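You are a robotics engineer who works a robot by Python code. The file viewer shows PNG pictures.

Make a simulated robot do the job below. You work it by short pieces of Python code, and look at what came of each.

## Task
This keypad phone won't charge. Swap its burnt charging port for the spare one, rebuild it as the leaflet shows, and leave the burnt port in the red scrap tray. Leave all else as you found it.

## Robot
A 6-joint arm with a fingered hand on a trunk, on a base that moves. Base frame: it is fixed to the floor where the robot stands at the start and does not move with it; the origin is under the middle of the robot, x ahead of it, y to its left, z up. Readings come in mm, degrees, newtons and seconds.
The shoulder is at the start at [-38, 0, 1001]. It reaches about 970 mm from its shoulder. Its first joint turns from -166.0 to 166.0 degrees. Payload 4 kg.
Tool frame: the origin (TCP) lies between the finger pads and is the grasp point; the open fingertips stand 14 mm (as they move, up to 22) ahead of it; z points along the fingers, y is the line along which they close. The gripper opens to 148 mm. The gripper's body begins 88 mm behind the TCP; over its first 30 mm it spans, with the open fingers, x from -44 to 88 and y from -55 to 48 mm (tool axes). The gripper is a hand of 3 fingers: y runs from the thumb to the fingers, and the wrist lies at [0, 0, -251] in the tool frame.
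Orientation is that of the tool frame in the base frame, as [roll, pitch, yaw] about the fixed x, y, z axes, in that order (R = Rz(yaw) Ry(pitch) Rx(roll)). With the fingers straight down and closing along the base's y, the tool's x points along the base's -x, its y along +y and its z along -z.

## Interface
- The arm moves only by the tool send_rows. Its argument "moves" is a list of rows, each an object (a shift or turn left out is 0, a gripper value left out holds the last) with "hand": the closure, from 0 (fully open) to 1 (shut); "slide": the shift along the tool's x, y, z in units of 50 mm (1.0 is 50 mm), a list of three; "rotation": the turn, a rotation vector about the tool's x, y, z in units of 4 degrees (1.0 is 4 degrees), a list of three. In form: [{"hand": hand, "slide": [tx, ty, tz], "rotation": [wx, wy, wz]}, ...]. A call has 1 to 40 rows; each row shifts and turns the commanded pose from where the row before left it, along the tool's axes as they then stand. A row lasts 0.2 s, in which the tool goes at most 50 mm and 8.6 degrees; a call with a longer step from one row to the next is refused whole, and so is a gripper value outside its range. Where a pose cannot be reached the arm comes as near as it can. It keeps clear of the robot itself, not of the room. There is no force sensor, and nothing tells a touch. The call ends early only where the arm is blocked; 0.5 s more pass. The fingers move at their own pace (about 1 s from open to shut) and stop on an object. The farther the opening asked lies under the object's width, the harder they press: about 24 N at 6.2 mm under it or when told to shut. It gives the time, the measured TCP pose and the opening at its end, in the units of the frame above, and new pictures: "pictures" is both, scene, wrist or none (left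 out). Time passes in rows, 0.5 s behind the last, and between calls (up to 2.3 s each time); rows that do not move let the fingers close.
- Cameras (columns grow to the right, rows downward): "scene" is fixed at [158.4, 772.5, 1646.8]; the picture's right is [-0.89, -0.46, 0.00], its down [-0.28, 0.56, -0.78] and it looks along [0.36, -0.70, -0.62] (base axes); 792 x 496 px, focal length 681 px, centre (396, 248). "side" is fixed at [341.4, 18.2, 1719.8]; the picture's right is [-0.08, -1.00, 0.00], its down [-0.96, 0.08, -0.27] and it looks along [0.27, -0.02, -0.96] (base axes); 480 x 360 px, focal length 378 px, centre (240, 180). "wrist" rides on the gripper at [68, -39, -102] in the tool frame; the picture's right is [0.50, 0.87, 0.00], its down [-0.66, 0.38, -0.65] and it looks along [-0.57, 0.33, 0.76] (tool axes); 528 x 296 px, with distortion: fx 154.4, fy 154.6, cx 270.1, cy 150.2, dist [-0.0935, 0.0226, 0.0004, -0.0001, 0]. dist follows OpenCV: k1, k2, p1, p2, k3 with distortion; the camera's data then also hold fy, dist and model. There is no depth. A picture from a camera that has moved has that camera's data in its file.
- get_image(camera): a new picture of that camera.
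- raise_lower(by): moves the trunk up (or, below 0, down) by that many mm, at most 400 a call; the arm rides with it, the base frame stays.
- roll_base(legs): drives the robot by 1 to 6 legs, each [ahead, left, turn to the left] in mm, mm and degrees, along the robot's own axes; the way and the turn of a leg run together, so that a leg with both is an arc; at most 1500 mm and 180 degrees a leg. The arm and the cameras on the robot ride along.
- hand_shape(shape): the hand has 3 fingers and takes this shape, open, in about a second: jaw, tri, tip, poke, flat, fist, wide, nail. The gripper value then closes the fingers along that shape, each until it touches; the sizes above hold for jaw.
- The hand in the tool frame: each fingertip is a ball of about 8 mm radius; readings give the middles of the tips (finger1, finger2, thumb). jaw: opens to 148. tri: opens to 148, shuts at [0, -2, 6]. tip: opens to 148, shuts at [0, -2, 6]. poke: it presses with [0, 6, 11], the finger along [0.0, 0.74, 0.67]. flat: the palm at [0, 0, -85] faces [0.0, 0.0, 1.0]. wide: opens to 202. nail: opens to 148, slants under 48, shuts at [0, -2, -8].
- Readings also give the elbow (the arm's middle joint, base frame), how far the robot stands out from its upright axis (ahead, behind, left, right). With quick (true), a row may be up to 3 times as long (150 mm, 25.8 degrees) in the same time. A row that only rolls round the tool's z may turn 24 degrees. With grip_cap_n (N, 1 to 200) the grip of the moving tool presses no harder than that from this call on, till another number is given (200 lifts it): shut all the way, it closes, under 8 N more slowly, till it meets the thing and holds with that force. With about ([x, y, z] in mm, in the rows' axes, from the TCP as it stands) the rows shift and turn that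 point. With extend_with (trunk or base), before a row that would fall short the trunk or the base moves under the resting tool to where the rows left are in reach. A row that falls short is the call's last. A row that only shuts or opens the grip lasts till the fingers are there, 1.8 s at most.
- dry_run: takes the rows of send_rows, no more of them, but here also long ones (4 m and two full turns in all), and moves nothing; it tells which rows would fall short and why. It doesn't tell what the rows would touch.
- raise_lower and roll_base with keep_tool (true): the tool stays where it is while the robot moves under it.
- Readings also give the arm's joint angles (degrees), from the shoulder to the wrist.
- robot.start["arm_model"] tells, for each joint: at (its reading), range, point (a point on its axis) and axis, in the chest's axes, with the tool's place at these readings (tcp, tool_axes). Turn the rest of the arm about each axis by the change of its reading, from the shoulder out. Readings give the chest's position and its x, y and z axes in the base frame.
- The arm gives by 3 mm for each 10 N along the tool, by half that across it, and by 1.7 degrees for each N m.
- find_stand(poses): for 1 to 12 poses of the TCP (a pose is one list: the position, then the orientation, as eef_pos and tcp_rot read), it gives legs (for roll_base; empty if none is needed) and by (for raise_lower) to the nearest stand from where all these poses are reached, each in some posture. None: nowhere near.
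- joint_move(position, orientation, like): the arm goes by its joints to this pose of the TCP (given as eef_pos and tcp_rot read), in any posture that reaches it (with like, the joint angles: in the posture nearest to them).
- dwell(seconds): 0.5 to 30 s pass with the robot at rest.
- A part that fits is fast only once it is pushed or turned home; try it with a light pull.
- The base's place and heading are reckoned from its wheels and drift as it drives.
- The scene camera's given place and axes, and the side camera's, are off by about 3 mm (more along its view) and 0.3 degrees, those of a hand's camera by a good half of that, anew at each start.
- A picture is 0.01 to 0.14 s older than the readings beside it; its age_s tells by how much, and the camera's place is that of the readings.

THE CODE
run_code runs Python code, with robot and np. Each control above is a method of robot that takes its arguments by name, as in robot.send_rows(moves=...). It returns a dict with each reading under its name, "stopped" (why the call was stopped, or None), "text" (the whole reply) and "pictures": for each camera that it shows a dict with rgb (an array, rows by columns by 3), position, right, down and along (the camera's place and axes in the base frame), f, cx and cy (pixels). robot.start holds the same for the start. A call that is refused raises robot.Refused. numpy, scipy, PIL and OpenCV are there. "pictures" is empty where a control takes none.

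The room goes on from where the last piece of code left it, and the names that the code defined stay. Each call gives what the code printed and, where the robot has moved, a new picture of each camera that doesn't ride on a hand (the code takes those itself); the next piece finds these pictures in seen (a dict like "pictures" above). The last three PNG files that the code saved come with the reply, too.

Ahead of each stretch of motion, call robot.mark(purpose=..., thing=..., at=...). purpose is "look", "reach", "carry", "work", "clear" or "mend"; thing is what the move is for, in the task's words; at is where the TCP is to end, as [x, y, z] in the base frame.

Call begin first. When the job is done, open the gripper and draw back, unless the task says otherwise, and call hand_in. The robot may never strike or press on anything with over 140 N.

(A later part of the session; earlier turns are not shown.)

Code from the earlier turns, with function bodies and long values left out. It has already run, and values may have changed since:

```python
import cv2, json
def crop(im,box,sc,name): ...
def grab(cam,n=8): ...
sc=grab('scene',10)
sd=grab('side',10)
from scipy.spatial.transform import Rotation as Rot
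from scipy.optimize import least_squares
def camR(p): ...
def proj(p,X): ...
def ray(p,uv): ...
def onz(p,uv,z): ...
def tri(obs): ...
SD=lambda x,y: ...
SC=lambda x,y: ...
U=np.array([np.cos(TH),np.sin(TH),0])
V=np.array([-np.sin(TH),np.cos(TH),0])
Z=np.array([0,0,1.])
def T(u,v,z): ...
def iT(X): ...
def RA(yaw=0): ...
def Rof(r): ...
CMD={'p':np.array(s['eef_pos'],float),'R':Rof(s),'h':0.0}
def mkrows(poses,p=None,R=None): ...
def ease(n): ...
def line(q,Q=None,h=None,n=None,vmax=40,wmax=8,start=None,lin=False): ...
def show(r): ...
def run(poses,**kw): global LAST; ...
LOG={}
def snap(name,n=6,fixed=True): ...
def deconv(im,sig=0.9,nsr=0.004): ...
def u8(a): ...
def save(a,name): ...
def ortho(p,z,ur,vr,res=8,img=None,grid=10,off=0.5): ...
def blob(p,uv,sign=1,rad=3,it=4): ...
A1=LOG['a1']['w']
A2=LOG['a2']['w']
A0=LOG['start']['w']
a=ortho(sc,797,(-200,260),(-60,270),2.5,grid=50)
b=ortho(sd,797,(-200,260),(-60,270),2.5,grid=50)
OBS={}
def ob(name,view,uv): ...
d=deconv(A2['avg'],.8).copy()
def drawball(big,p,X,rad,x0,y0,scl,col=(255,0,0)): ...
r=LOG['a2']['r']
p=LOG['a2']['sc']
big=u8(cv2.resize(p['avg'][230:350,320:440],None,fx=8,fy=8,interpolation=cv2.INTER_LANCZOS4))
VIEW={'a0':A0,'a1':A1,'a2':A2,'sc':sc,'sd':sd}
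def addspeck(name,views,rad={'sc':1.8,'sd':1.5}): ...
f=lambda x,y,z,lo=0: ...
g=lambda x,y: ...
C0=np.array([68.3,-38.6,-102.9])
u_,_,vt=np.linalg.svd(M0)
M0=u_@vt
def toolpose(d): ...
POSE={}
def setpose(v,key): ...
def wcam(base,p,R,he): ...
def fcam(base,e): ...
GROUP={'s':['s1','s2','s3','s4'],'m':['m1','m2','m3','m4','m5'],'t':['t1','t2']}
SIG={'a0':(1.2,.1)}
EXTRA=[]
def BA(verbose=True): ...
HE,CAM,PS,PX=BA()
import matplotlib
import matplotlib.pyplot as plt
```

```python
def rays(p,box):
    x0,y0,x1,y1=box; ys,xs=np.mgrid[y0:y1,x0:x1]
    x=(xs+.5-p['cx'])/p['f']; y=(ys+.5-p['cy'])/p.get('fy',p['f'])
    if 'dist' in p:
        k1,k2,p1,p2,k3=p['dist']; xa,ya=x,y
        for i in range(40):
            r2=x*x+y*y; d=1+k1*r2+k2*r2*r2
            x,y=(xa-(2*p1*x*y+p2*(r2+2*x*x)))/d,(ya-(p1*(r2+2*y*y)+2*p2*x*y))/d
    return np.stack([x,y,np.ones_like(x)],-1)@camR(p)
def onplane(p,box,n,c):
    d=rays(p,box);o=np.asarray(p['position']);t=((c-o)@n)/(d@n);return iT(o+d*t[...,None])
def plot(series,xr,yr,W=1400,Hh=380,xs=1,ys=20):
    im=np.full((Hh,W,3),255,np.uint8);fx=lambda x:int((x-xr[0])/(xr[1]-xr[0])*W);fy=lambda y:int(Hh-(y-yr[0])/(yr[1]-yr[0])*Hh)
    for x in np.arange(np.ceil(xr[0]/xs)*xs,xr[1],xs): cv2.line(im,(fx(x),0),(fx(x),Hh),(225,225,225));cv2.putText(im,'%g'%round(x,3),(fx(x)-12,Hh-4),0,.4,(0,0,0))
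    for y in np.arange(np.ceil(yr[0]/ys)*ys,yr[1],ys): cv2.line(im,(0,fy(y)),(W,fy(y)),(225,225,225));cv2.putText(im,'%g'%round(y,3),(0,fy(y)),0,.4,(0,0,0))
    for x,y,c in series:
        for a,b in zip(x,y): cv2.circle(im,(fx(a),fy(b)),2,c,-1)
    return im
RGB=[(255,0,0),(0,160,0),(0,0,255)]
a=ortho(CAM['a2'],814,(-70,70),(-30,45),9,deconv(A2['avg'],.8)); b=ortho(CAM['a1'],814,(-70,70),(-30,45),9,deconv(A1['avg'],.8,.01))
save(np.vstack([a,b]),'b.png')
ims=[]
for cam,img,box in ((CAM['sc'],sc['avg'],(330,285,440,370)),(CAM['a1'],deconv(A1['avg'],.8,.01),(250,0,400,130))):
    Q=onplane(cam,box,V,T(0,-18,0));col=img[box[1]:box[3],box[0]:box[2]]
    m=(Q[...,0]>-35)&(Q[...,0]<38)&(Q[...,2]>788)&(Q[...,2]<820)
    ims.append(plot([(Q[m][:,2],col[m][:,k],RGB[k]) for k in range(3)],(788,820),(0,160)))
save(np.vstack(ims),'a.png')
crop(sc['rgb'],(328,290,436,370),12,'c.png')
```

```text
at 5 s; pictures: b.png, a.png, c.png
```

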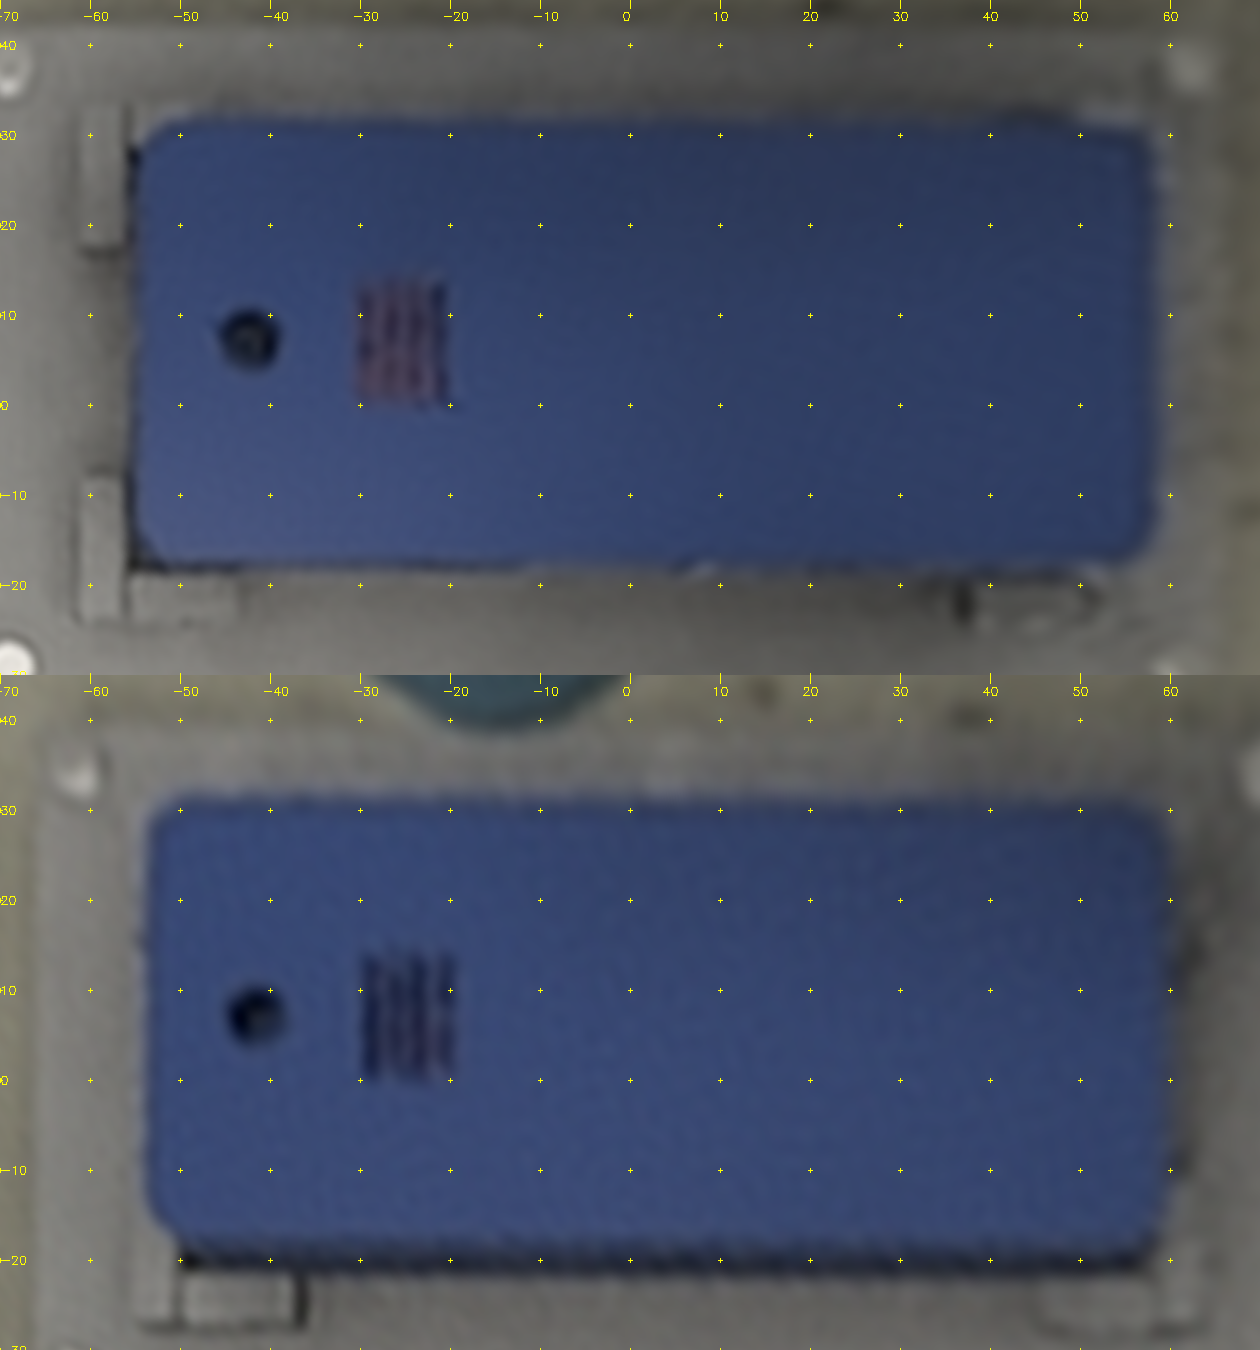

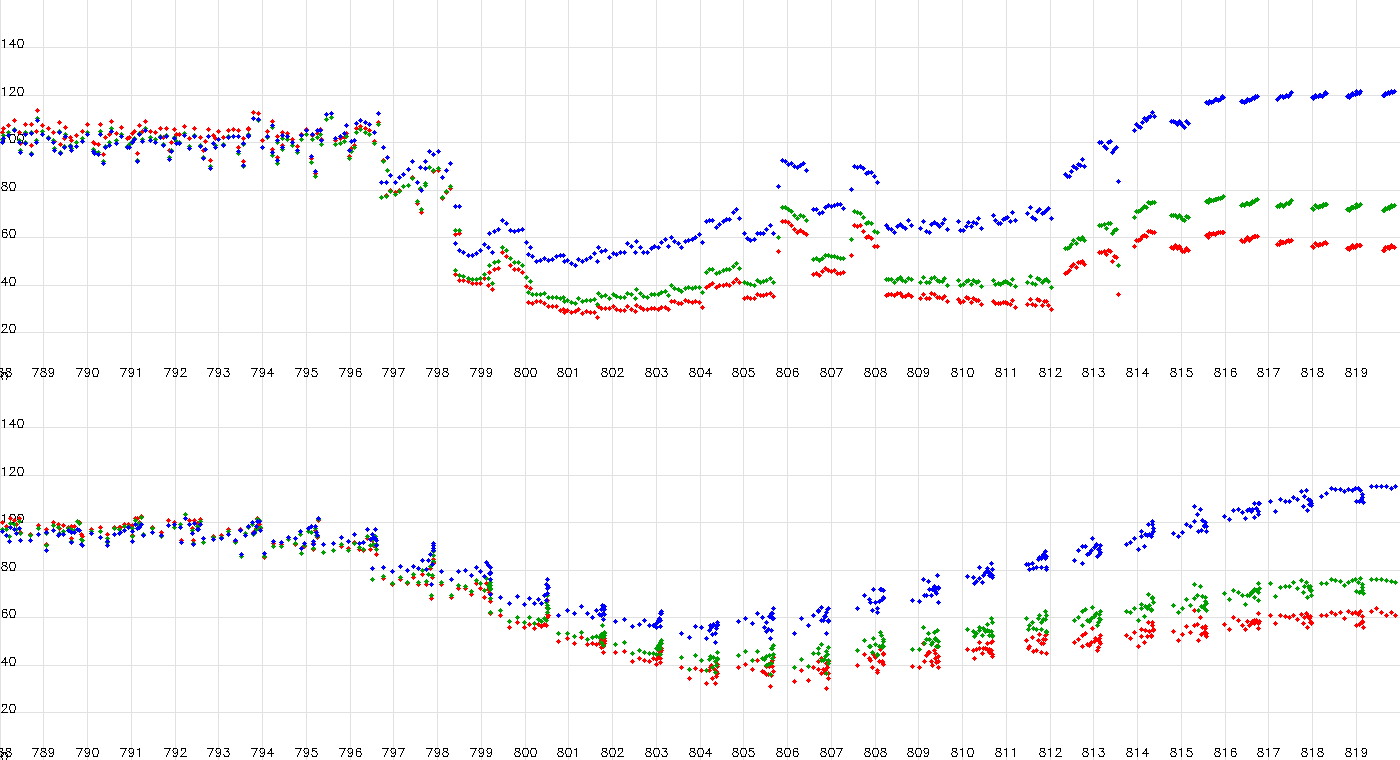

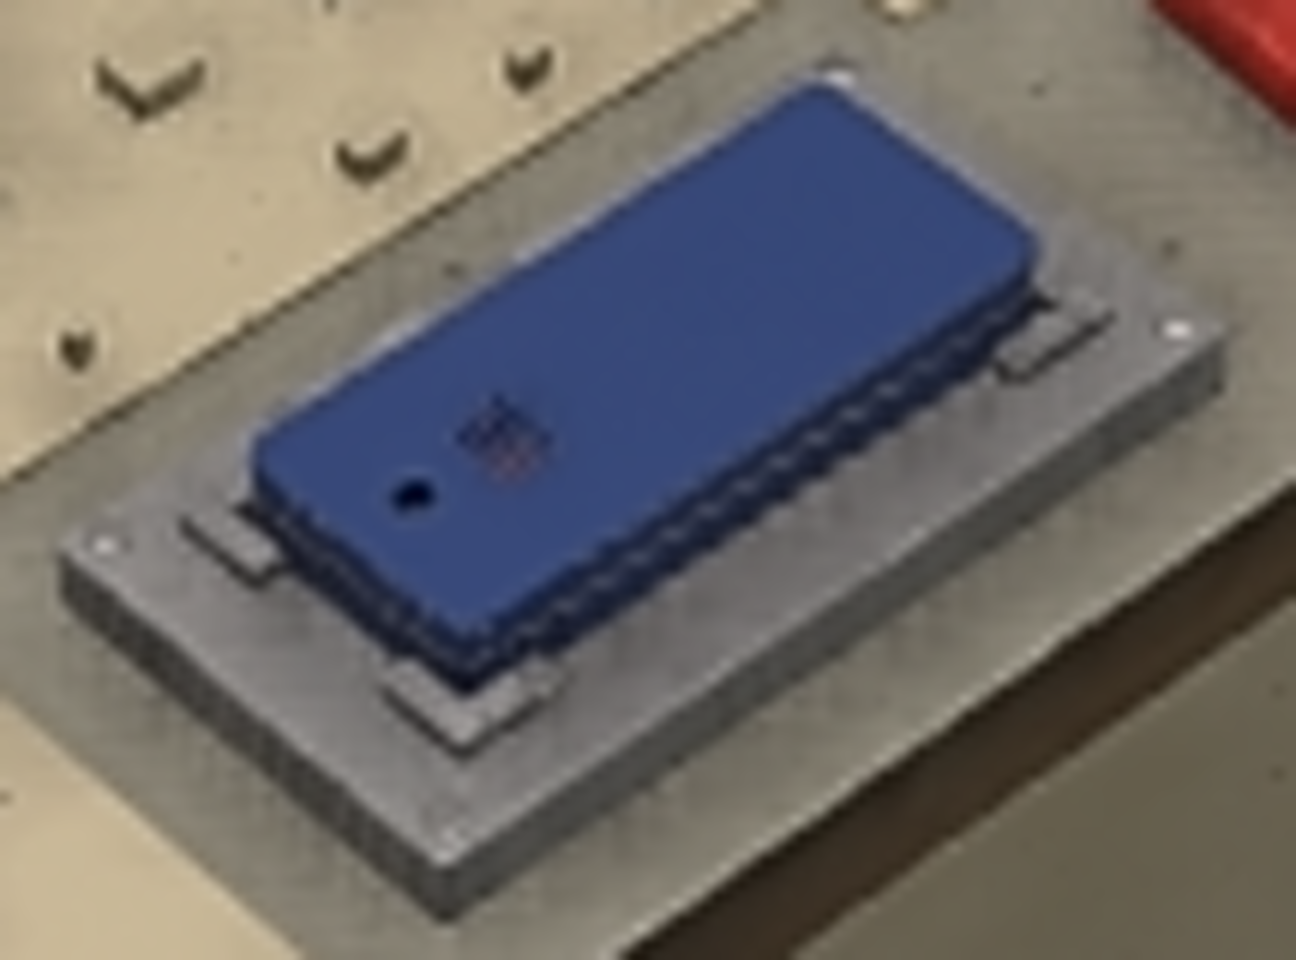

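```python
robot.mark(purpose='reach',thing='back cover of the phone',at=[float(x) for x in T(2.4,17.9,817)])
r=run(line(T(2.4,17.9,842),RA(0),0.39))
w=snap('a3',24)
setpose('a3','a3')
def pred(v):
    return wcam(VIEW[v],*POSE[v],HE)
c=pred('a3')
for k,(sg,rad) in {'s1':(1,3.5),'s2':(1,2.3),'s3':(1,2.3),'s4':(1,5.5),'hole':(-1,6),'m4':(-1,3),'m1':(-1,2.5),'m2':(-1,2.5),'h1':(-1,2.5)}.items():
    uv=proj(c,PX[k])
    if 8<uv[0]<520 and 8<uv[1]<288:
        b=blob(w,uv,sg,rad);print(k,uv,b-uv)
d=deconv(w['avg'],.8);save(cv2.resize(d,None,fx=3,fy=3,interpolation=cv2.INTER_LANCZOS4),'a.png')
save(ortho(c,814,(-70,70),(-30,45),9,d),'b.png')
```

```text
t 6.3 T [  1.6   17.65 843.3 ] err [-0.8  -0.25  1.3 ] rot err [-0.   0.1 -0. ] w 89.6 tips [[45.4, 26.1, 6.3], [-45.2, 26.3, 5.4], [0.5, -52.3, 6.1]] stop None
s1 [334.28  67.23] [ 0.53 -1.51]
s2 [260.18 164.97] [-0.41 -1.12]
s3 [207.67 143.62] [-0.24 -1.46]
s4 [263.15  15.  ] [ 0.1  -2.22]
hole [286.37  78.43] [ 0.06 -2.28]
m4 [344.67  10.77] [ 0.29 -2.63]
m1 [511.92  68.09] [ 0.97 -1.28]
m2 [478.24  90.77] [ 0.35 -1.22]
h1 [212.86 223.02] [-0.66 -0.67]
at 6 s; pictures: scene, side, a.png, b.png
```

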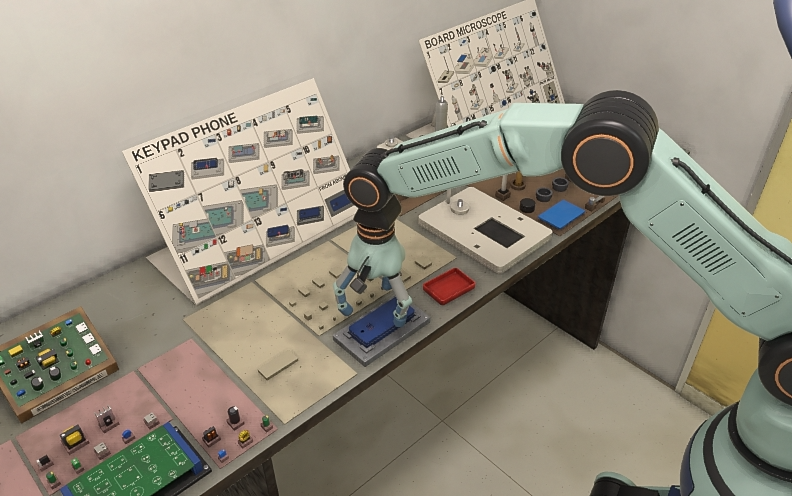

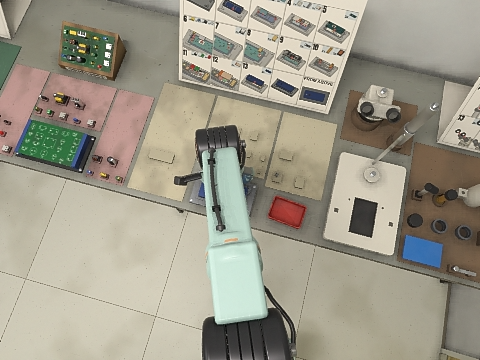

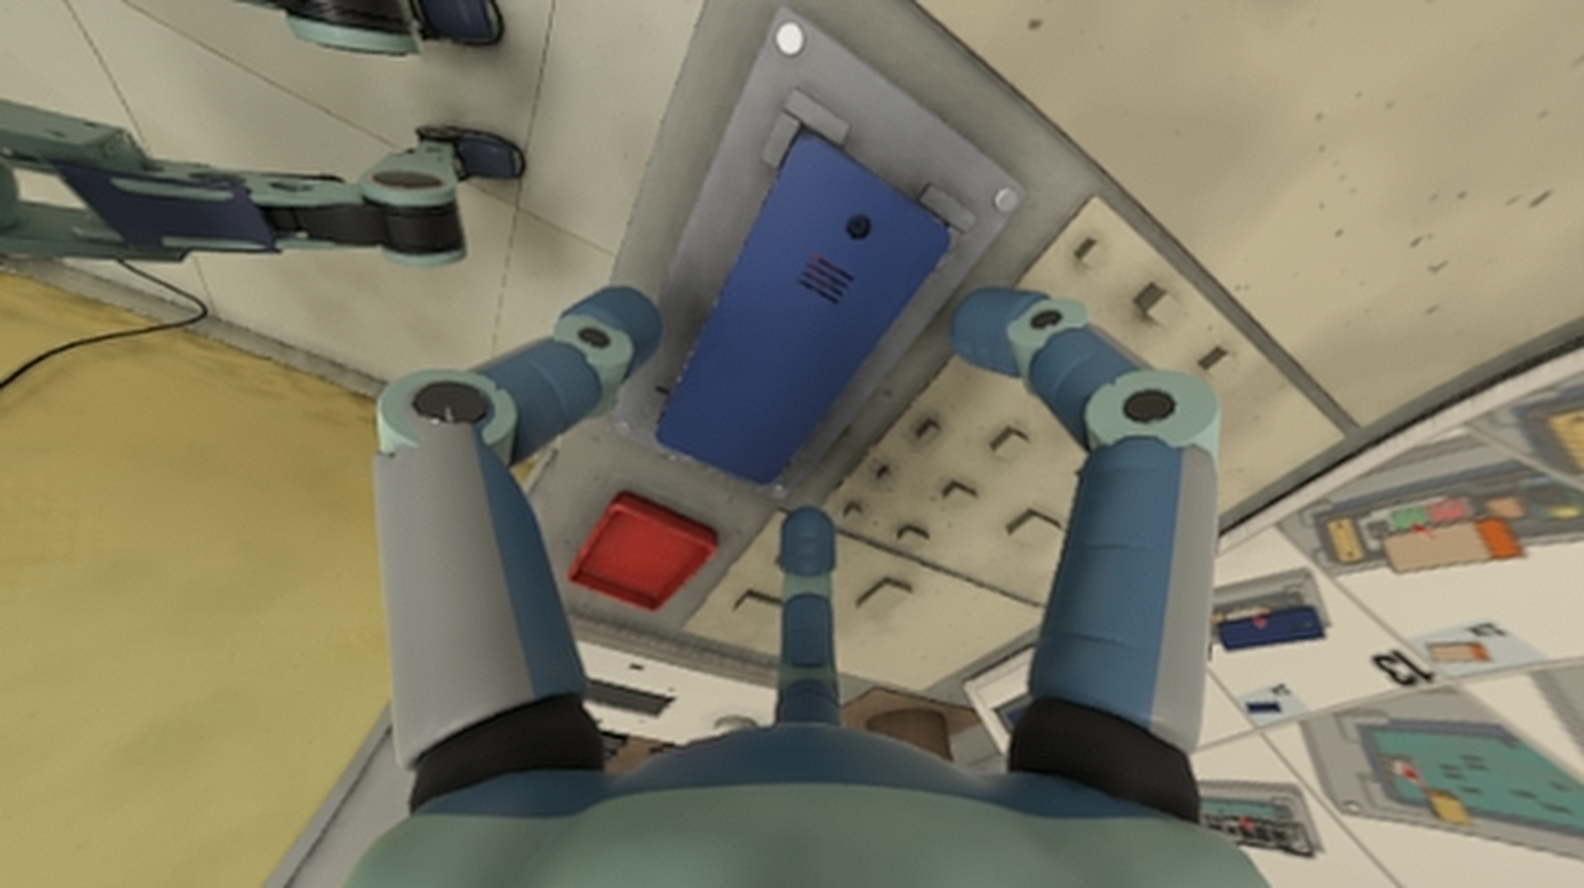

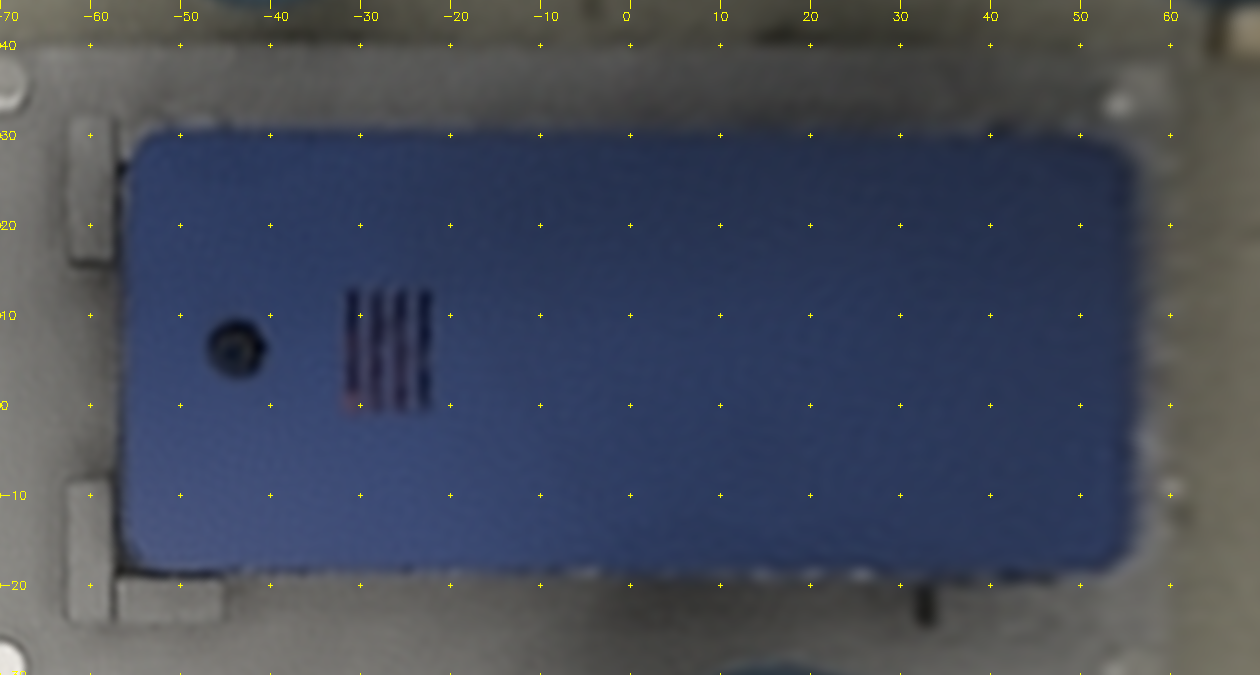

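```python
for k,(sg,rad) in {'s1':(1,3.5),'s2':(1,2.3),'s3':(1,2.3),'s4':(1,5.5),'hole':(-1,6),'m4':(-1,3),'m1':(-1,2.5),'m2':(-1,2.5),'h1':(-1,2.5)}.items():
    ob(k,'a3',blob(w,proj(c,PX[k])+[0,-1.5],sg,rad))
for k in ('start','a1','a2','a3'):
    p1,R1,p2,R2=toolpose(LOG[k]);cm=LOG[k]['cmd']
    print(k,iT(p1)-iT(cm['p']),iT(p2)-iT(cm['p']),Rot.from_matrix(R1@cm['R'].T).as_rotvec(degrees=True),Rot.from_matrix(R2@cm['R'].T).as_rotvec(degrees=True),LOG[k]['r']['robot x, y, heading'],LOG[k]['r']['chest position'])
del OBS['t2'],OBS['t1']; GROUP.pop('t'); del OBS['s4']['sc']
HE,CAM,PS,PX=BA()
for v in POSE: SIG[v]=(1.0,.25)
HE,CAM,PS,PX=BA()
```

```text
start [0. 0. 0.] [-1.43  2.28  0.08] [0. 0. 0.] [-0.05 -0.01 -0.01] [0.6, 2.8, -0.3] [-66.9, 0.8, 1006.2]
a1 [-0.48 -0.41  0.2 ] [-0.47 -0.08 -0.16] [-0.   0.  -0.1] [-0.03 -0.01  0.02] [0.6, 2.8, -0.3] [-67.0, 0.8, 1006.2]
a2 [-0.53  0.38  0.6 ] [-0.5   0.47  0.84] [ 0.09 -0.03 -0.1 ] [ 0.12 -0.01 -0.02] [0.6, 2.8, -0.3] [-67.0, 0.8, 1006.2]
a3 [-0.8  -0.25  1.3 ] [-1.54 -0.54 -1.3 ] [ 0.09 -0.03 -0.  ] [ 0.2   0.09 -0.04] [0.6, 2.8, -0.3] [-67.0, 0.8, 1006.2]
cost 32.51262763411593 he [-0.29 -0.3  -0.04 -0.06 -0.2  -0.01  0.1 ] +- [0.85 0.93 1.58 0.12 0.11 0.12 0.24]
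sc [-1.85 -0.43 -1.02  0.15  0.26 -0.  ] sd [ 1.41  0.02  2.1   0.05 -0.23 -0.09]
a0 [-0.06  0.42 -0.38  0.01  0.01 -0.01]
a1 [-0.03 -0.04  0.2  -0.   -0.02 -0.01]
a2 [-0.17  0.86 -0.41  0.05  0.01 -0.03]
a3 [ 0.19 -0.68  0.15 -0.03  0.    0.07]
s1 [-70.35  43.91 795.19] [0.85 0.89 1.8 ] {'a1': [0.2, 0.1], 'a2': [0.1, 0.3], 'sd': [-0.2, -0.1], 'sc': [0.3, 0.0], 'a3': [-0.2, -0.1]}
s2 [ 73.9   44.24 795.22] [0.74 0.77 1.8 ] {'a1': [-0.2, -0.0], 'a2': [-0.2, -0.8], 'sd': [0.4, -0.4], 'sc': [-0.2, -0.4], 'a3': [0.1, 0.1]}
s3 [ 73.  -30.1 795.2] [0.78 0.8  1.8 ] {'a1': [-0.0, -0.0], 'a2': [0.1, -0.3], 'sd': [-0.1, -0.1], 'sc': [0.2, -0.3], 'a0': [-0.1, 0.0], 'a3': [-0.1, 0.1]}
s4 [-70.37 -29.08 795.21] [0.87 0.95 1.8 ] {'a1': [-0.1, 0.2], 'a2': [-0.1, -0.2], 'sd': [0.2, -0.1], 'a3': [0.0, -0.0]}
hole [-43.07   8.08 812.83] [0.82 0.86 1.8 ] {'a1': [0.0, -0.0], 'a2': [-0.1, -0.1], 'sd': [-0.0, 0.1], 'sc': [-0.2, 0.1], 'a3': [0.0, 0.1]}
m1 [-160.66  201.23  784.63] [1.25 1.04 1.87] {'a2': [-0.0, 0.1], 'a1': [0.1, 0.2], 'sc': [-0.1, -0.0], 'sd': [0.0, 0.2], 'a3': [-0.0, -0.1]}
m2 [-139.09  203.96  784.63] [1.22 1.   1.87] {'a2': [-0.0, 0.0], 'a1': [-0.1, -0.0], 'sc': [0.1, 0.1], 'sd': [-0.0, 0.0], 'a3': [0.1, 0.0]}
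m3 [-132.23  223.71  784.64] [1.27 1.03 1.87] {'a2': [-0.0, -0.0], 'sc': [0.0, 0.0], 'sd': [0.0, -0.1]}
m4 [-107.19   25.26  784.64] [0.91 0.97 1.87] {'a2': [-0.0, -0.0], 'a1': [0.0, -0.2], 'sc': [-0.1, 0.1], 'sd': [-0.2, 0.1], 'a3': [0.0, 0.2]}
m5 [-154.02   38.35  784.63] [1.02 1.06 1.87] {'a1': [-0.0, -0.0], 'sc': [-0.1, -0.1]}
h1 [283.66  36.91 800.02] [0.81 0.84 1.9 ] {'a0': [0.1, -0.0], 'a1': [-0.1, 0.1], 'a2': [0.1, 0.0], 'sc': [0.1, 0.2], 'sd': [-0.0, 0.1], 'a3': [0.2, 0.1]}
h2 [310.22  72.29 799.7 ] [0.88 0.93 1.99] {'a0': [-0.0, 0.0], 'a1': [-0.0, -0.0], 'sc': [-0.0, 0.0]}
h3 [419.81  36.83 799.73] [1.11 1.1  2.26] {'a0': [-0.0, 0.0], 'sc': [0.0, 0.0], 'sd': [-0.0, 0.1]}
h4 [394.1   71.86 799.22] [1.   1.06 2.05] {'a0': [0.0, -0.0], 'a1': [0.0, 0.1]}
cost 20.346603340619197 he [-0.14 -0.1   0.03 -0.02 -0.14 -0.01  0.09] +- [1.1  1.1  1.59 0.14 0.13 0.14 0.25]
sc [-1.95 -0.28 -1.71  0.13  0.25  0.02] sd [ 1.46 -0.05  1.54  0.04 -0.24 -0.07]
a0 [-0.03  0.14 -0.17 -0.01  0.05 -0.01]
a1 [-0.17 -0.14  0.49  0.01 -0.06  0.03]
a2 [-0.24  0.83 -0.57  0.08 -0.1  -0.  ]
a3 [ 0.27 -0.78  0.23 -0.05 -0.05  0.15]
s1 [-70.27  44.13 795.15] [1.15 1.22 2.02] {'a1': [0.2, 0.0], 'a2': [0.1, 0.3], 'sd': [-0.2, -0.1], 'sc': [0.3, 0.0], 'a3': [-0.2, -0.2]}
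s2 [ 74.15  44.59 795.18] [1.03 1.14 2.02] {'a1': [-0.2, -0.0], 'a2': [-0.1, -0.6], 'sd': [0.4, -0.4], 'sc': [-0.2, -0.4], 'a3': [0.1, 0.0]}
s3 [ 73.19 -29.86 795.16] [1.03 1.12 2.01] {'a1': [0.0, -0.0], 'a2': [0.1, -0.1], 'sd': [-0.1, -0.1], 'sc': [0.1, -0.3], 'a0': [-0.1, 0.0], 'a3': [-0.1, 0.0]}
s4 [-70.27 -28.88 795.17] [1.11 1.25 2.02] {'a1': [-0.1, 0.2], 'a2': [-0.1, -0.1], 'sd': [0.2, -0.1], 'a3': [0.0, -0.1]}
hole [-42.99   8.27 812.82] [1.08 1.17 2.01] {'a1': [0.0, -0.0], 'a2': [-0.0, 0.0], 'sd': [-0.0, 0.2], 'sc': [-0.2, 0.2], 'a3': [-0.0, 0.1]}
m1 [-160.68  201.5   784.62] [1.62 1.43 2.07] {'a2': [0.0, 0.0], 'a1': [0.1, 0.1], 'sc': [-0.1, -0.0], 'sd': [0.0, 0.3], 'a3': [-0.0, -0.0]}
m2 [-139.11  204.28  784.61] [1.58 1.4  2.07] {'a2': [0.0, -0.0], 'a1': [-0.1, -0.1], 'sc': [0.1, 0.1], 'sd': [-0.0, 0.0], 'a3': [0.1, 0.1]}
m3 [-132.21  224.05  784.62] [1.64 1.42 2.07] {'a2': [-0.0, -0.0], 'sc': [0.0, 0.0], 'sd': [0.0, -0.1]}
m4 [-107.1    25.44  784.62] [1.18 1.29 2.07] {'a2': [-0.0, 0.0], 'a1': [0.0, -0.2], 'sc': [-0.1, 0.1], 'sd': [-0.2, 0.1], 'a3': [0.1, 0.2]}
m5 [-153.98   38.56  784.61] [1.29 1.4  2.07] {'a1': [-0.0, -0.0], 'sc': [-0.1, -0.1]}
h1 [283.99  37.22 800.16] [1.1  1.05 2.14] {'a0': [0.1, -0.0], 'a1': [-0.0, 0.0], 'a2': [0.1, 0.2], 'sc': [0.1, 0.2], 'sd': [-0.0, 0.1], 'a3': [0.1, -0.0]}
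h2 [310.56  72.53 800.01] [1.2  1.1  2.25] {'a0': [-0.0, 0.0], 'a1': [-0.0, -0.0], 'sc': [-0.0, -0.0]}
h3 [420.15  37.07 799.99] [1.37 1.21 2.56] {'a0': [-0.0, 0.0], 'sc': [0.0, 0.0], 'sd': [-0.0, 0.1]}
h4 [394.46  72.03 799.65] [1.33 1.19 2.39] {'a0': [0.0, -0.0], 'a1': [0.0, 0.0]}
at 6 s; pictures: none, as the robot has not moved
```

```python
print([x for x in dir(robot) if not x.startswith('_')])
print(LOG['a3']['r']['text'])
r=robot.dwell(seconds=0.5);LAST=r;show(r);print(r['text'])
w=snap('a4',12,False)
for k in ('a3','a4'):
    p1,R1,p2,R2=toolpose(LOG[k]);cm=LOG[k]['cmd']
    print(k,iT(p1)-iT(cm['p']),iT(p2)-iT(cm['p']),Rot.from_matrix(R1@cm['R'].T).as_rotvec(degrees=True),Rot.from_matrix(R2@cm['R'].T).as_rotvec(degrees=True))
for k,(sg,rad) in {'s1':(1,3.5),'s4':(1,5.5),'hole':(-1,6),'m4':(-1,3)}.items(): print(k,blob(w,OBS[k]['a3'],sg,rad)-OBS[k]['a3'])
```

```text
['Refused', 'start']
clock: 6.3
eef_pos: [579.1, 34.1, 843.3]
tcp_rot: [-180.0, -0.1, 70.5]
grip_width: 89.6
shape: jaw
fingertips: [[45.4, 26.1, 6.3], [-45.2, 26.3, 5.4], [0.5, -52.3, 6.1]]
joint angles: [-3.3, 35.4, 0.0, 72.7, -0.6, 60.6, 23.0]
elbow: [261.6, 14.9, 1231.1]
joints allow a turn about the tool's z of: [150.0, -190.0]
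trunk travel left (down, up): [-150.0, 167.0]
robot x, y, heading: [0.6, 2.8, -0.3]
stands out: [646.0, 316.0, 348.0, 260.0]
chest position: [-67.0, 0.8, 1006.2]
chest axes: [[0.9806, 0.0, -0.196], [0.0, 1.0, 0.0], [0.196, 0.0, 0.9806]]
t 6.8 T [  1.51  17.61 843.6 ] err [-0.89 -0.29  1.6 ] rot err [-0.   0.1 -0. ] w 90.3 tips [[46.0, 27.1, 6.0], [-45.2, 25.9, 6.6], [-0.1, -53.2, 5.5]] stop None
clock: 6.8
eef_pos: [579.1, 34.2, 843.6]
tcp_rot: [-180.0, -0.1, 70.5]
grip_width: 90.3
shape: jaw
fingertips: [[46.0, 27.1, 6.0], [-45.2, 25.9, 6.6], [-0.1, -53.2, 5.5]]
joint angles: [-3.3, 35.4, 0.0, 72.8, -0.6, 60.6, 23.0]
elbow: [261.9, 15.2, 1228.5]
trunk travel left (down, up): [-150.0, 167.0]
robot x, y, heading: [0.6, 2.8, -0.3]
stands out: [646.0, 316.0, 348.0, 260.0]
chest position: [-66.9, 0.8, 1006.2]
chest axes: [[0.9806, 0.0, -0.196], [0.0, 1.0, 0.0], [0.196, 0.0, 0.9806]]
a3 [-0.8  -0.25  1.3 ] [-1.54 -0.54 -1.3 ] [ 0.09 -0.03 -0.  ] [ 0.2   0.09 -0.04]
a4 [-0.89 -0.29  1.6 ] [-1.63 -0.57 -1.08] [ 0.09 -0.03 -0.  ] [ 0.2   0.03 -0.03]
s1 [0.08 0.6 ]
s4 [0.17 0.75]
hole [0.17 0.57]
m4 [-0.25  0.81]
at 7 s; pictures: scene, side
```

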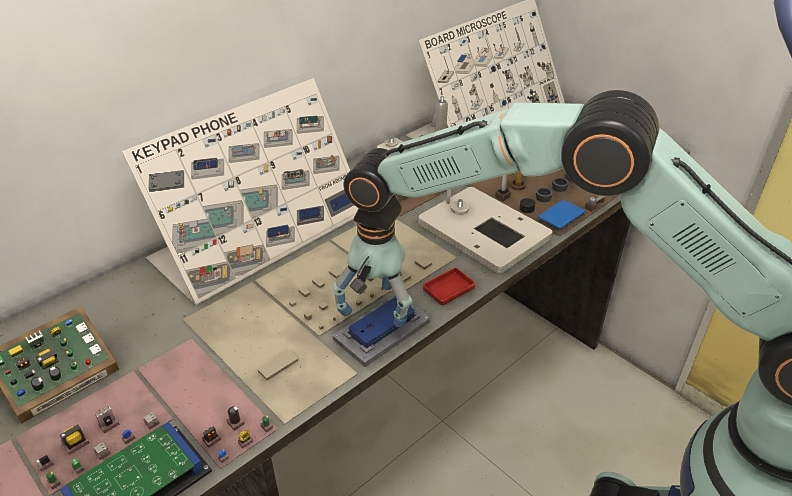

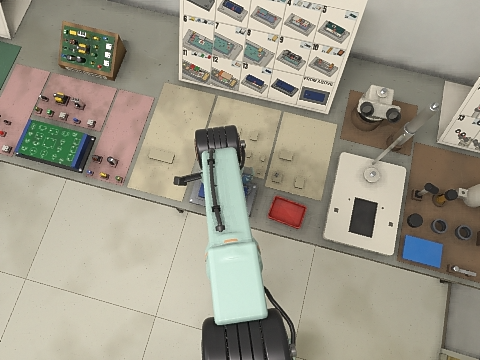

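```python
def setpose(v,key):
    p1,R1,p2,R2=toolpose(LOG[key]); cm=LOG[key]['cmd']
    POSE[v]=(0.7*cm['p']+.15*p1+.15*p2,Rot.from_matrix([R1,R2,cm['R']]).mean().as_matrix()); VIEW[v]=LOG[key]['w']
for k,(sg,rad) in {'s1':(1,3.5),'s2':(1,2.3),'s3':(1,2.3),'s4':(1,5.5),'hole':(-1,6),'m4':(-1,3),'m1':(-1,2.5),'m2':(-1,2.5),'h1':(-1,2.5)}.items():
    OBS[k]['a4']=blob(w,OBS[k].pop('a3')+[0,.6],sg,rad)
del POSE['a3']
for v,k in (('a0','start'),('a1','a1'),('a2','a2'),('a4','a4')): setpose(v,k)
for v in POSE: SIG[v]=(.5,.1)
SIG['a0']=(1,.1)
HE,CAM,PS,PX=BA()
save(ortho(CAM['a4'],813,(-70,70),(-30,45),9,deconv(w['avg'],.8)),'b.png')
```

```text
cost 25.13787237756471 he [-0.2  -0.81  0.01 -0.05 -0.19 -0.04  0.09] +- [0.95 0.96 1.58 0.12 0.12 0.13 0.24]
sc [-1.96 -0.45 -1.07  0.15  0.22  0.03] sd [ 1.48 -0.02  1.71  0.08 -0.27 -0.08]
a0 [ 0.01  0.23 -0.17  0.    0.01 -0.  ]
a1 [-0.12 -0.2   0.24 -0.03  0.   -0.01]
a2 [ 0.14  0.4  -0.3   0.06 -0.03 -0.04]
a4 [-0.06 -0.22  0.1  -0.01 -0.03  0.09]
s1 [-69.61  43.7  795.05] [0.89 0.99 1.88] {'a1': [0.3, 0.1], 'a2': [0.2, 0.4], 'sd': [-0.2, -0.1], 'sc': [0.3, -0.0], 'a4': [-0.3, -0.2]}
s2 [ 74.91  44.24 795.1 ] [0.75 0.88 1.88] {'a1': [-0.2, 0.1], 'a2': [-0.1, -0.5], 'sd': [0.5, -0.5], 'sc': [-0.2, -0.5], 'a4': [0.0, -0.2]}
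s3 [ 73.65 -30.45 795.05] [0.79 0.87 1.88] {'a1': [0.0, -0.1], 'a2': [0.0, -0.2], 'sd': [-0.2, -0.1], 'sc': [0.1, -0.3], 'a0': [-0.1, 0.0], 'a4': [-0.0, 0.3]}
s4 [-69.64 -29.33 795.08] [0.9  1.03 1.88] {'a1': [-0.1, 0.2], 'a2': [-0.1, -0.1], 'sd': [0.2, -0.2], 'a4': [0.0, -0.1]}
hole [-42.36   7.84 812.61] [0.85 0.95 1.87] {'a1': [0.0, 0.0], 'a2': [-0.0, 0.0], 'sd': [-0.0, 0.1], 'sc': [-0.2, 0.1], 'a4': [-0.0, 0.0]}
m1 [-160.04  200.88  784.32] [1.34 1.17 1.94] {'a2': [0.1, -0.1], 'a1': [0.1, 0.0], 'sc': [-0.1, 0.0], 'sd': [-0.0, 0.3], 'a4': [-0.1, 0.1]}
m2 [-138.31  203.69  784.31] [1.3  1.13 1.94] {'a2': [-0.1, 0.0], 'a1': [-0.1, -0.1], 'sc': [0.1, 0.1], 'sd': [-0.0, 0.1], 'a4': [0.2, 0.0]}
m3 [-131.5   223.49  784.33] [1.36 1.16 1.94] {'a2': [-0.0, -0.0], 'sc': [0.0, 0.0], 'sd': [0.0, -0.1]}
m4 [-106.43   25.    784.33] [0.95 1.06 1.94] {'a2': [-0.0, 0.0], 'a1': [-0.0, -0.2], 'sc': [-0.1, 0.1], 'sd': [-0.2, 0.1], 'a4': [0.1, 0.1]}
m5 [-153.36   38.14  784.32] [1.08 1.16 1.94] {'a1': [-0.0, -0.0], 'sc': [-0.1, -0.1]}
h1 [284.61  36.66 799.84] [0.8  0.87 1.97] {'a0': [0.1, -0.0], 'a1': [-0.1, 0.0], 'a2': [0.1, 0.1], 'sc': [0.2, 0.3], 'sd': [-0.0, 0.1], 'a4': [0.2, 0.1]}
h2 [311.21  72.05 799.64] [0.88 0.93 2.05] {'a0': [-0.0, 0.0], 'a1': [-0.0, -0.0], 'sc': [-0.0, -0.0]}
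h3 [420.9   36.6  799.56] [1.11 1.06 2.31] {'a0': [-0.0, 0.0], 'sc': [0.0, 0.1], 'sd': [-0.0, 0.1]}
h4 [395.19  71.57 799.21] [1.   1.03 2.12] {'a0': [0.0, -0.0], 'a1': [0.0, 0.0]}
at 7 s; pictures: b.png
```

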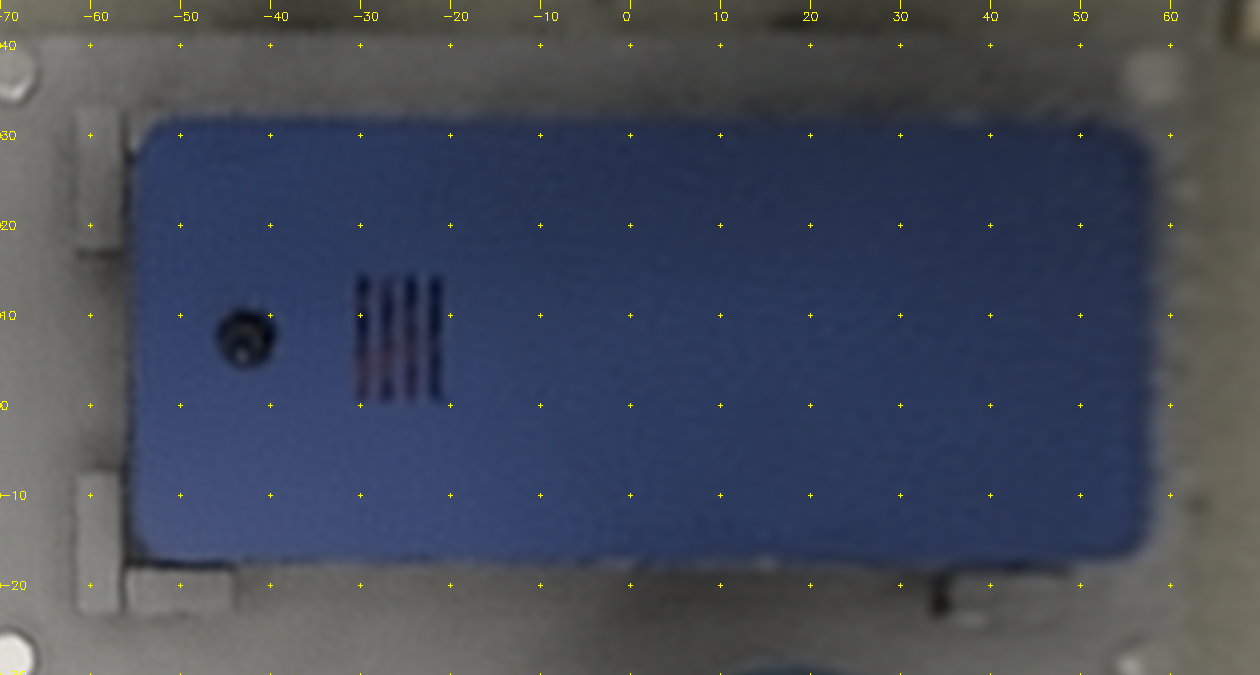

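```python
def hold(n=2,h=None,after=None):
    p,R=(CMD['p'],CMD['R']) if after is None else after[-1][:2]
    return [(p.copy(),R.copy(),h)]*n
robot.mark(purpose='reach',thing='back cover of the phone',at=[float(x) for x in T(2.2,18.2,816)])
pl=line(T(2.2,18.2,816),RA(0),0.41,n=3); r=run(pl+hold(1,after=pl))
snap('cov_pre',12)
r=run(hold(1,1.0)+hold(1),grip_cap_n=15)
w=snap('cov_grip',20)
def wv(w,name='a.png',box=None,scl=3,sig=.8,nsr=.006,gain=1):
    d=deconv(w['avg'],sig,nsr)*gain
    if box: d=d[box[1]:box[3],box[0]:box[2]]
    o=u8(cv2.resize(d,None,fx=scl,fy=scl,interpolation=cv2.INTER_LANCZOS4))
    if name: save(o,name)
    return o
wv(w); crop(LOG['cov_grip']['sc']['rgb'],(328,270,436,370),10,'b.png')
```

```text
t 7.9 T [  1.5   17.93 817.5 ] err [-0.7  -0.27  1.5 ] rot err [-0.   0.1 -0. ] w 85.7 tips [[43.9, 25.0, 5.0], [-44.1, 25.4, 6.2], [0.2, -51.1, 6.2]] stop None
t 9.4 T [  1.43  18.43 817.7 ] err [-0.77  0.23  1.7 ] rot err [-0.   0.1 -0. ] w 60.6 tips [[25.9, 20.3, 4.3], [-25.3, 20.3, 4.7], [0.8, -39.5, 6.4]] stop None
at 9 s; pictures: scene, side, a.png, b.png
```

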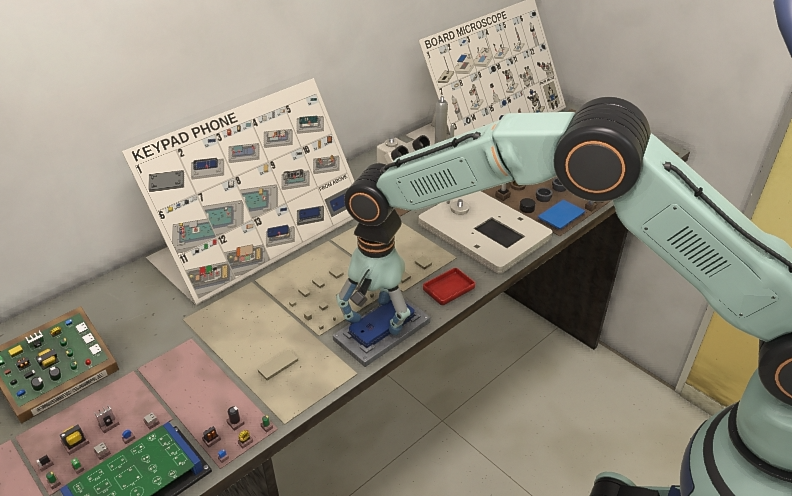

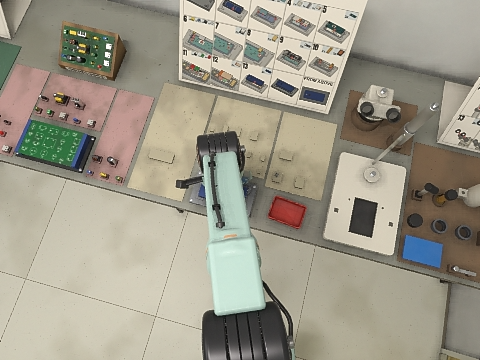

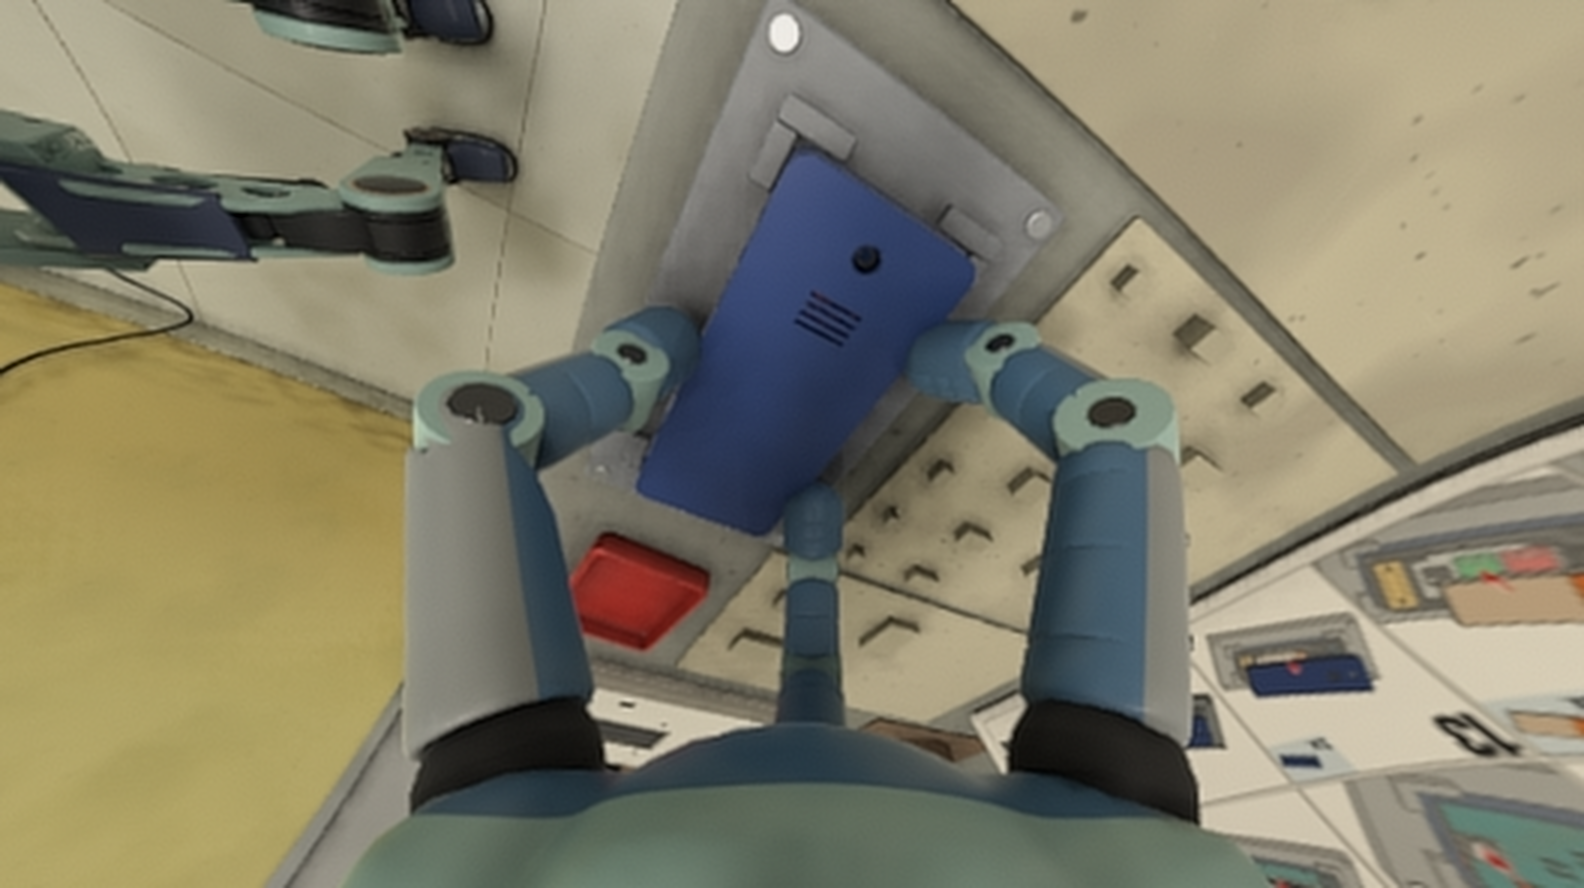

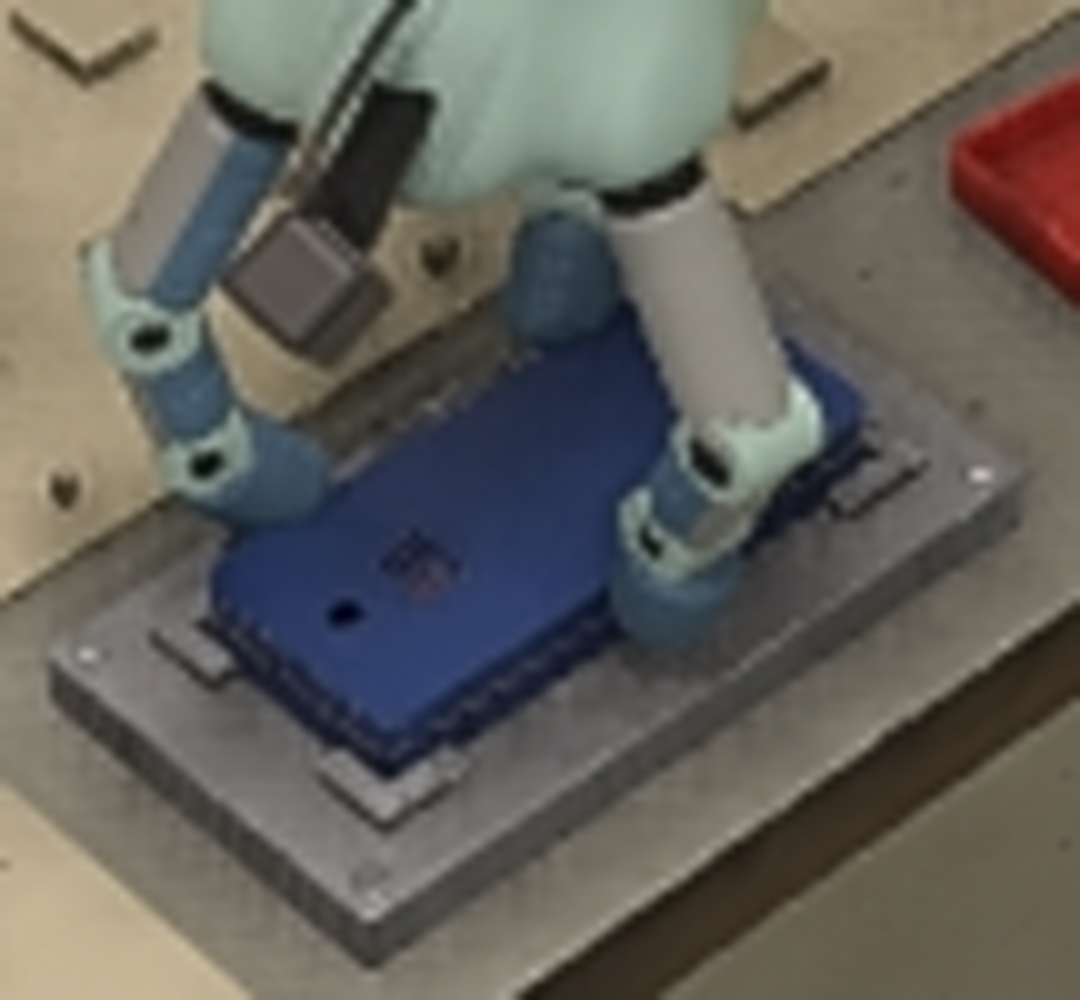

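```python
LM={'s1':(1,2.9),'s4':(1,3.2),'hole':(-1,3.8),'m4':(-1,2.0),'m1':(-1,2.5),'m2':(-1,2.5),'m5':(-1,2.2)}
def pnp(key,names,verbose=True,sp=1.5,sr=.15):
    d=LOG[key];w=d['w'];p,R=d['cmd']['p'],d['cmd']['R'];c=wcam(w,p,R,HE);obs={}
    for k in names:
        uv=proj(c,PX[k]);rad=max(2,LM[k][1]*154/np.linalg.norm(PX[k]-c['position'])*1.3)
        if 7<uv[0]<520 and 6<uv[1]<288: obs[k]=blob(w,uv,LM[k][0],rad,6)
    def cam(e): return wcam(w,p+e[0]*U+e[1]*V+e[2]*Z,Rot.from_rotvec(e[3]*U+e[4]*V+e[5]*Z,degrees=True).as_matrix()@R,HE)
    def res(e):
        c=cam(e);return np.r_[e[:3]/sp,e[3:]/sr,np.concatenate([(proj(c,PX[k])-uv)/.2 for k,uv in obs.items()])]
    so=least_squares(res,np.zeros(6),loss='soft_l1');e=so.x;c=cam(e)
    if verbose: print(key,'pose-cmd',e,{k:np.round(proj(c,PX[k])-uv,1).tolist() for k,uv in obs.items()})
    d['cam']=c;d['p']=p+e[0]*U+e[1]*V+e[2]*Z;d['R']=Rot.from_rotvec(e[3]*U+e[4]*V+e[5]*Z,degrees=True).as_matrix()@R;d['obs']=obs
    return c
outs=[]
for key in ('cov_pre','cov_grip'):
    c=pnp(key,['s1','s4','hole','m4','m1','m2']);d=LOG[key]
    big=wv(d['w'],None,(180,85,360,195),7,gain=1.3)
    for tip in d['r']['fingertips']:
        X=d['p']+d['R']@np.array(tip);print(iT(X));drawball(big,c,X,8,180,85,7)
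    outs.append(big)
save(np.vstack(outs),'a.png')
outs=[]
for key in ('cov_pre','cov_grip'):
    d=LOG[key];big=u8(cv2.resize(d['sc']['avg'][280:350,330:420]*1.3,None,fx=10,fy=10,interpolation=cv2.INTER_LANCZOS4))
    for tip in d['r']['fingertips']: drawball(big,CAM['sc'],d['p']+d['R']@np.array(tip),8,330,280,10)
    outs.append(big)
save(np.hstack(outs),'b.png')
```

```text
cov_pre pose-cmd [-0.1  -0.43  0.05 -0.04 -0.    0.06] {'s1': [-0.2, 0.0], 's4': [-0.0, -0.1], 'hole': [0.2, 0.1], 'm2': [0.0, -0.0]}
[-41.82  42.73 811.03]
[ 46.18  43.21 809.83]
[  1.95 -33.33 809.88]
cov_grip pose-cmd [-0.21 -0.11 -0.07  0.02  0.02  0.06] {'s1': [-0.8, -0.4], 's4': [-0.0, -0.0], 'hole': [0.3, 0.2], 'm2': [0.0, 0.1]}
[-23.93  38.37 811.64]
[ 27.27  38.42 811.22]
[  1.23 -21.41 809.52]
at 9 s; pictures: a.png, b.png
```

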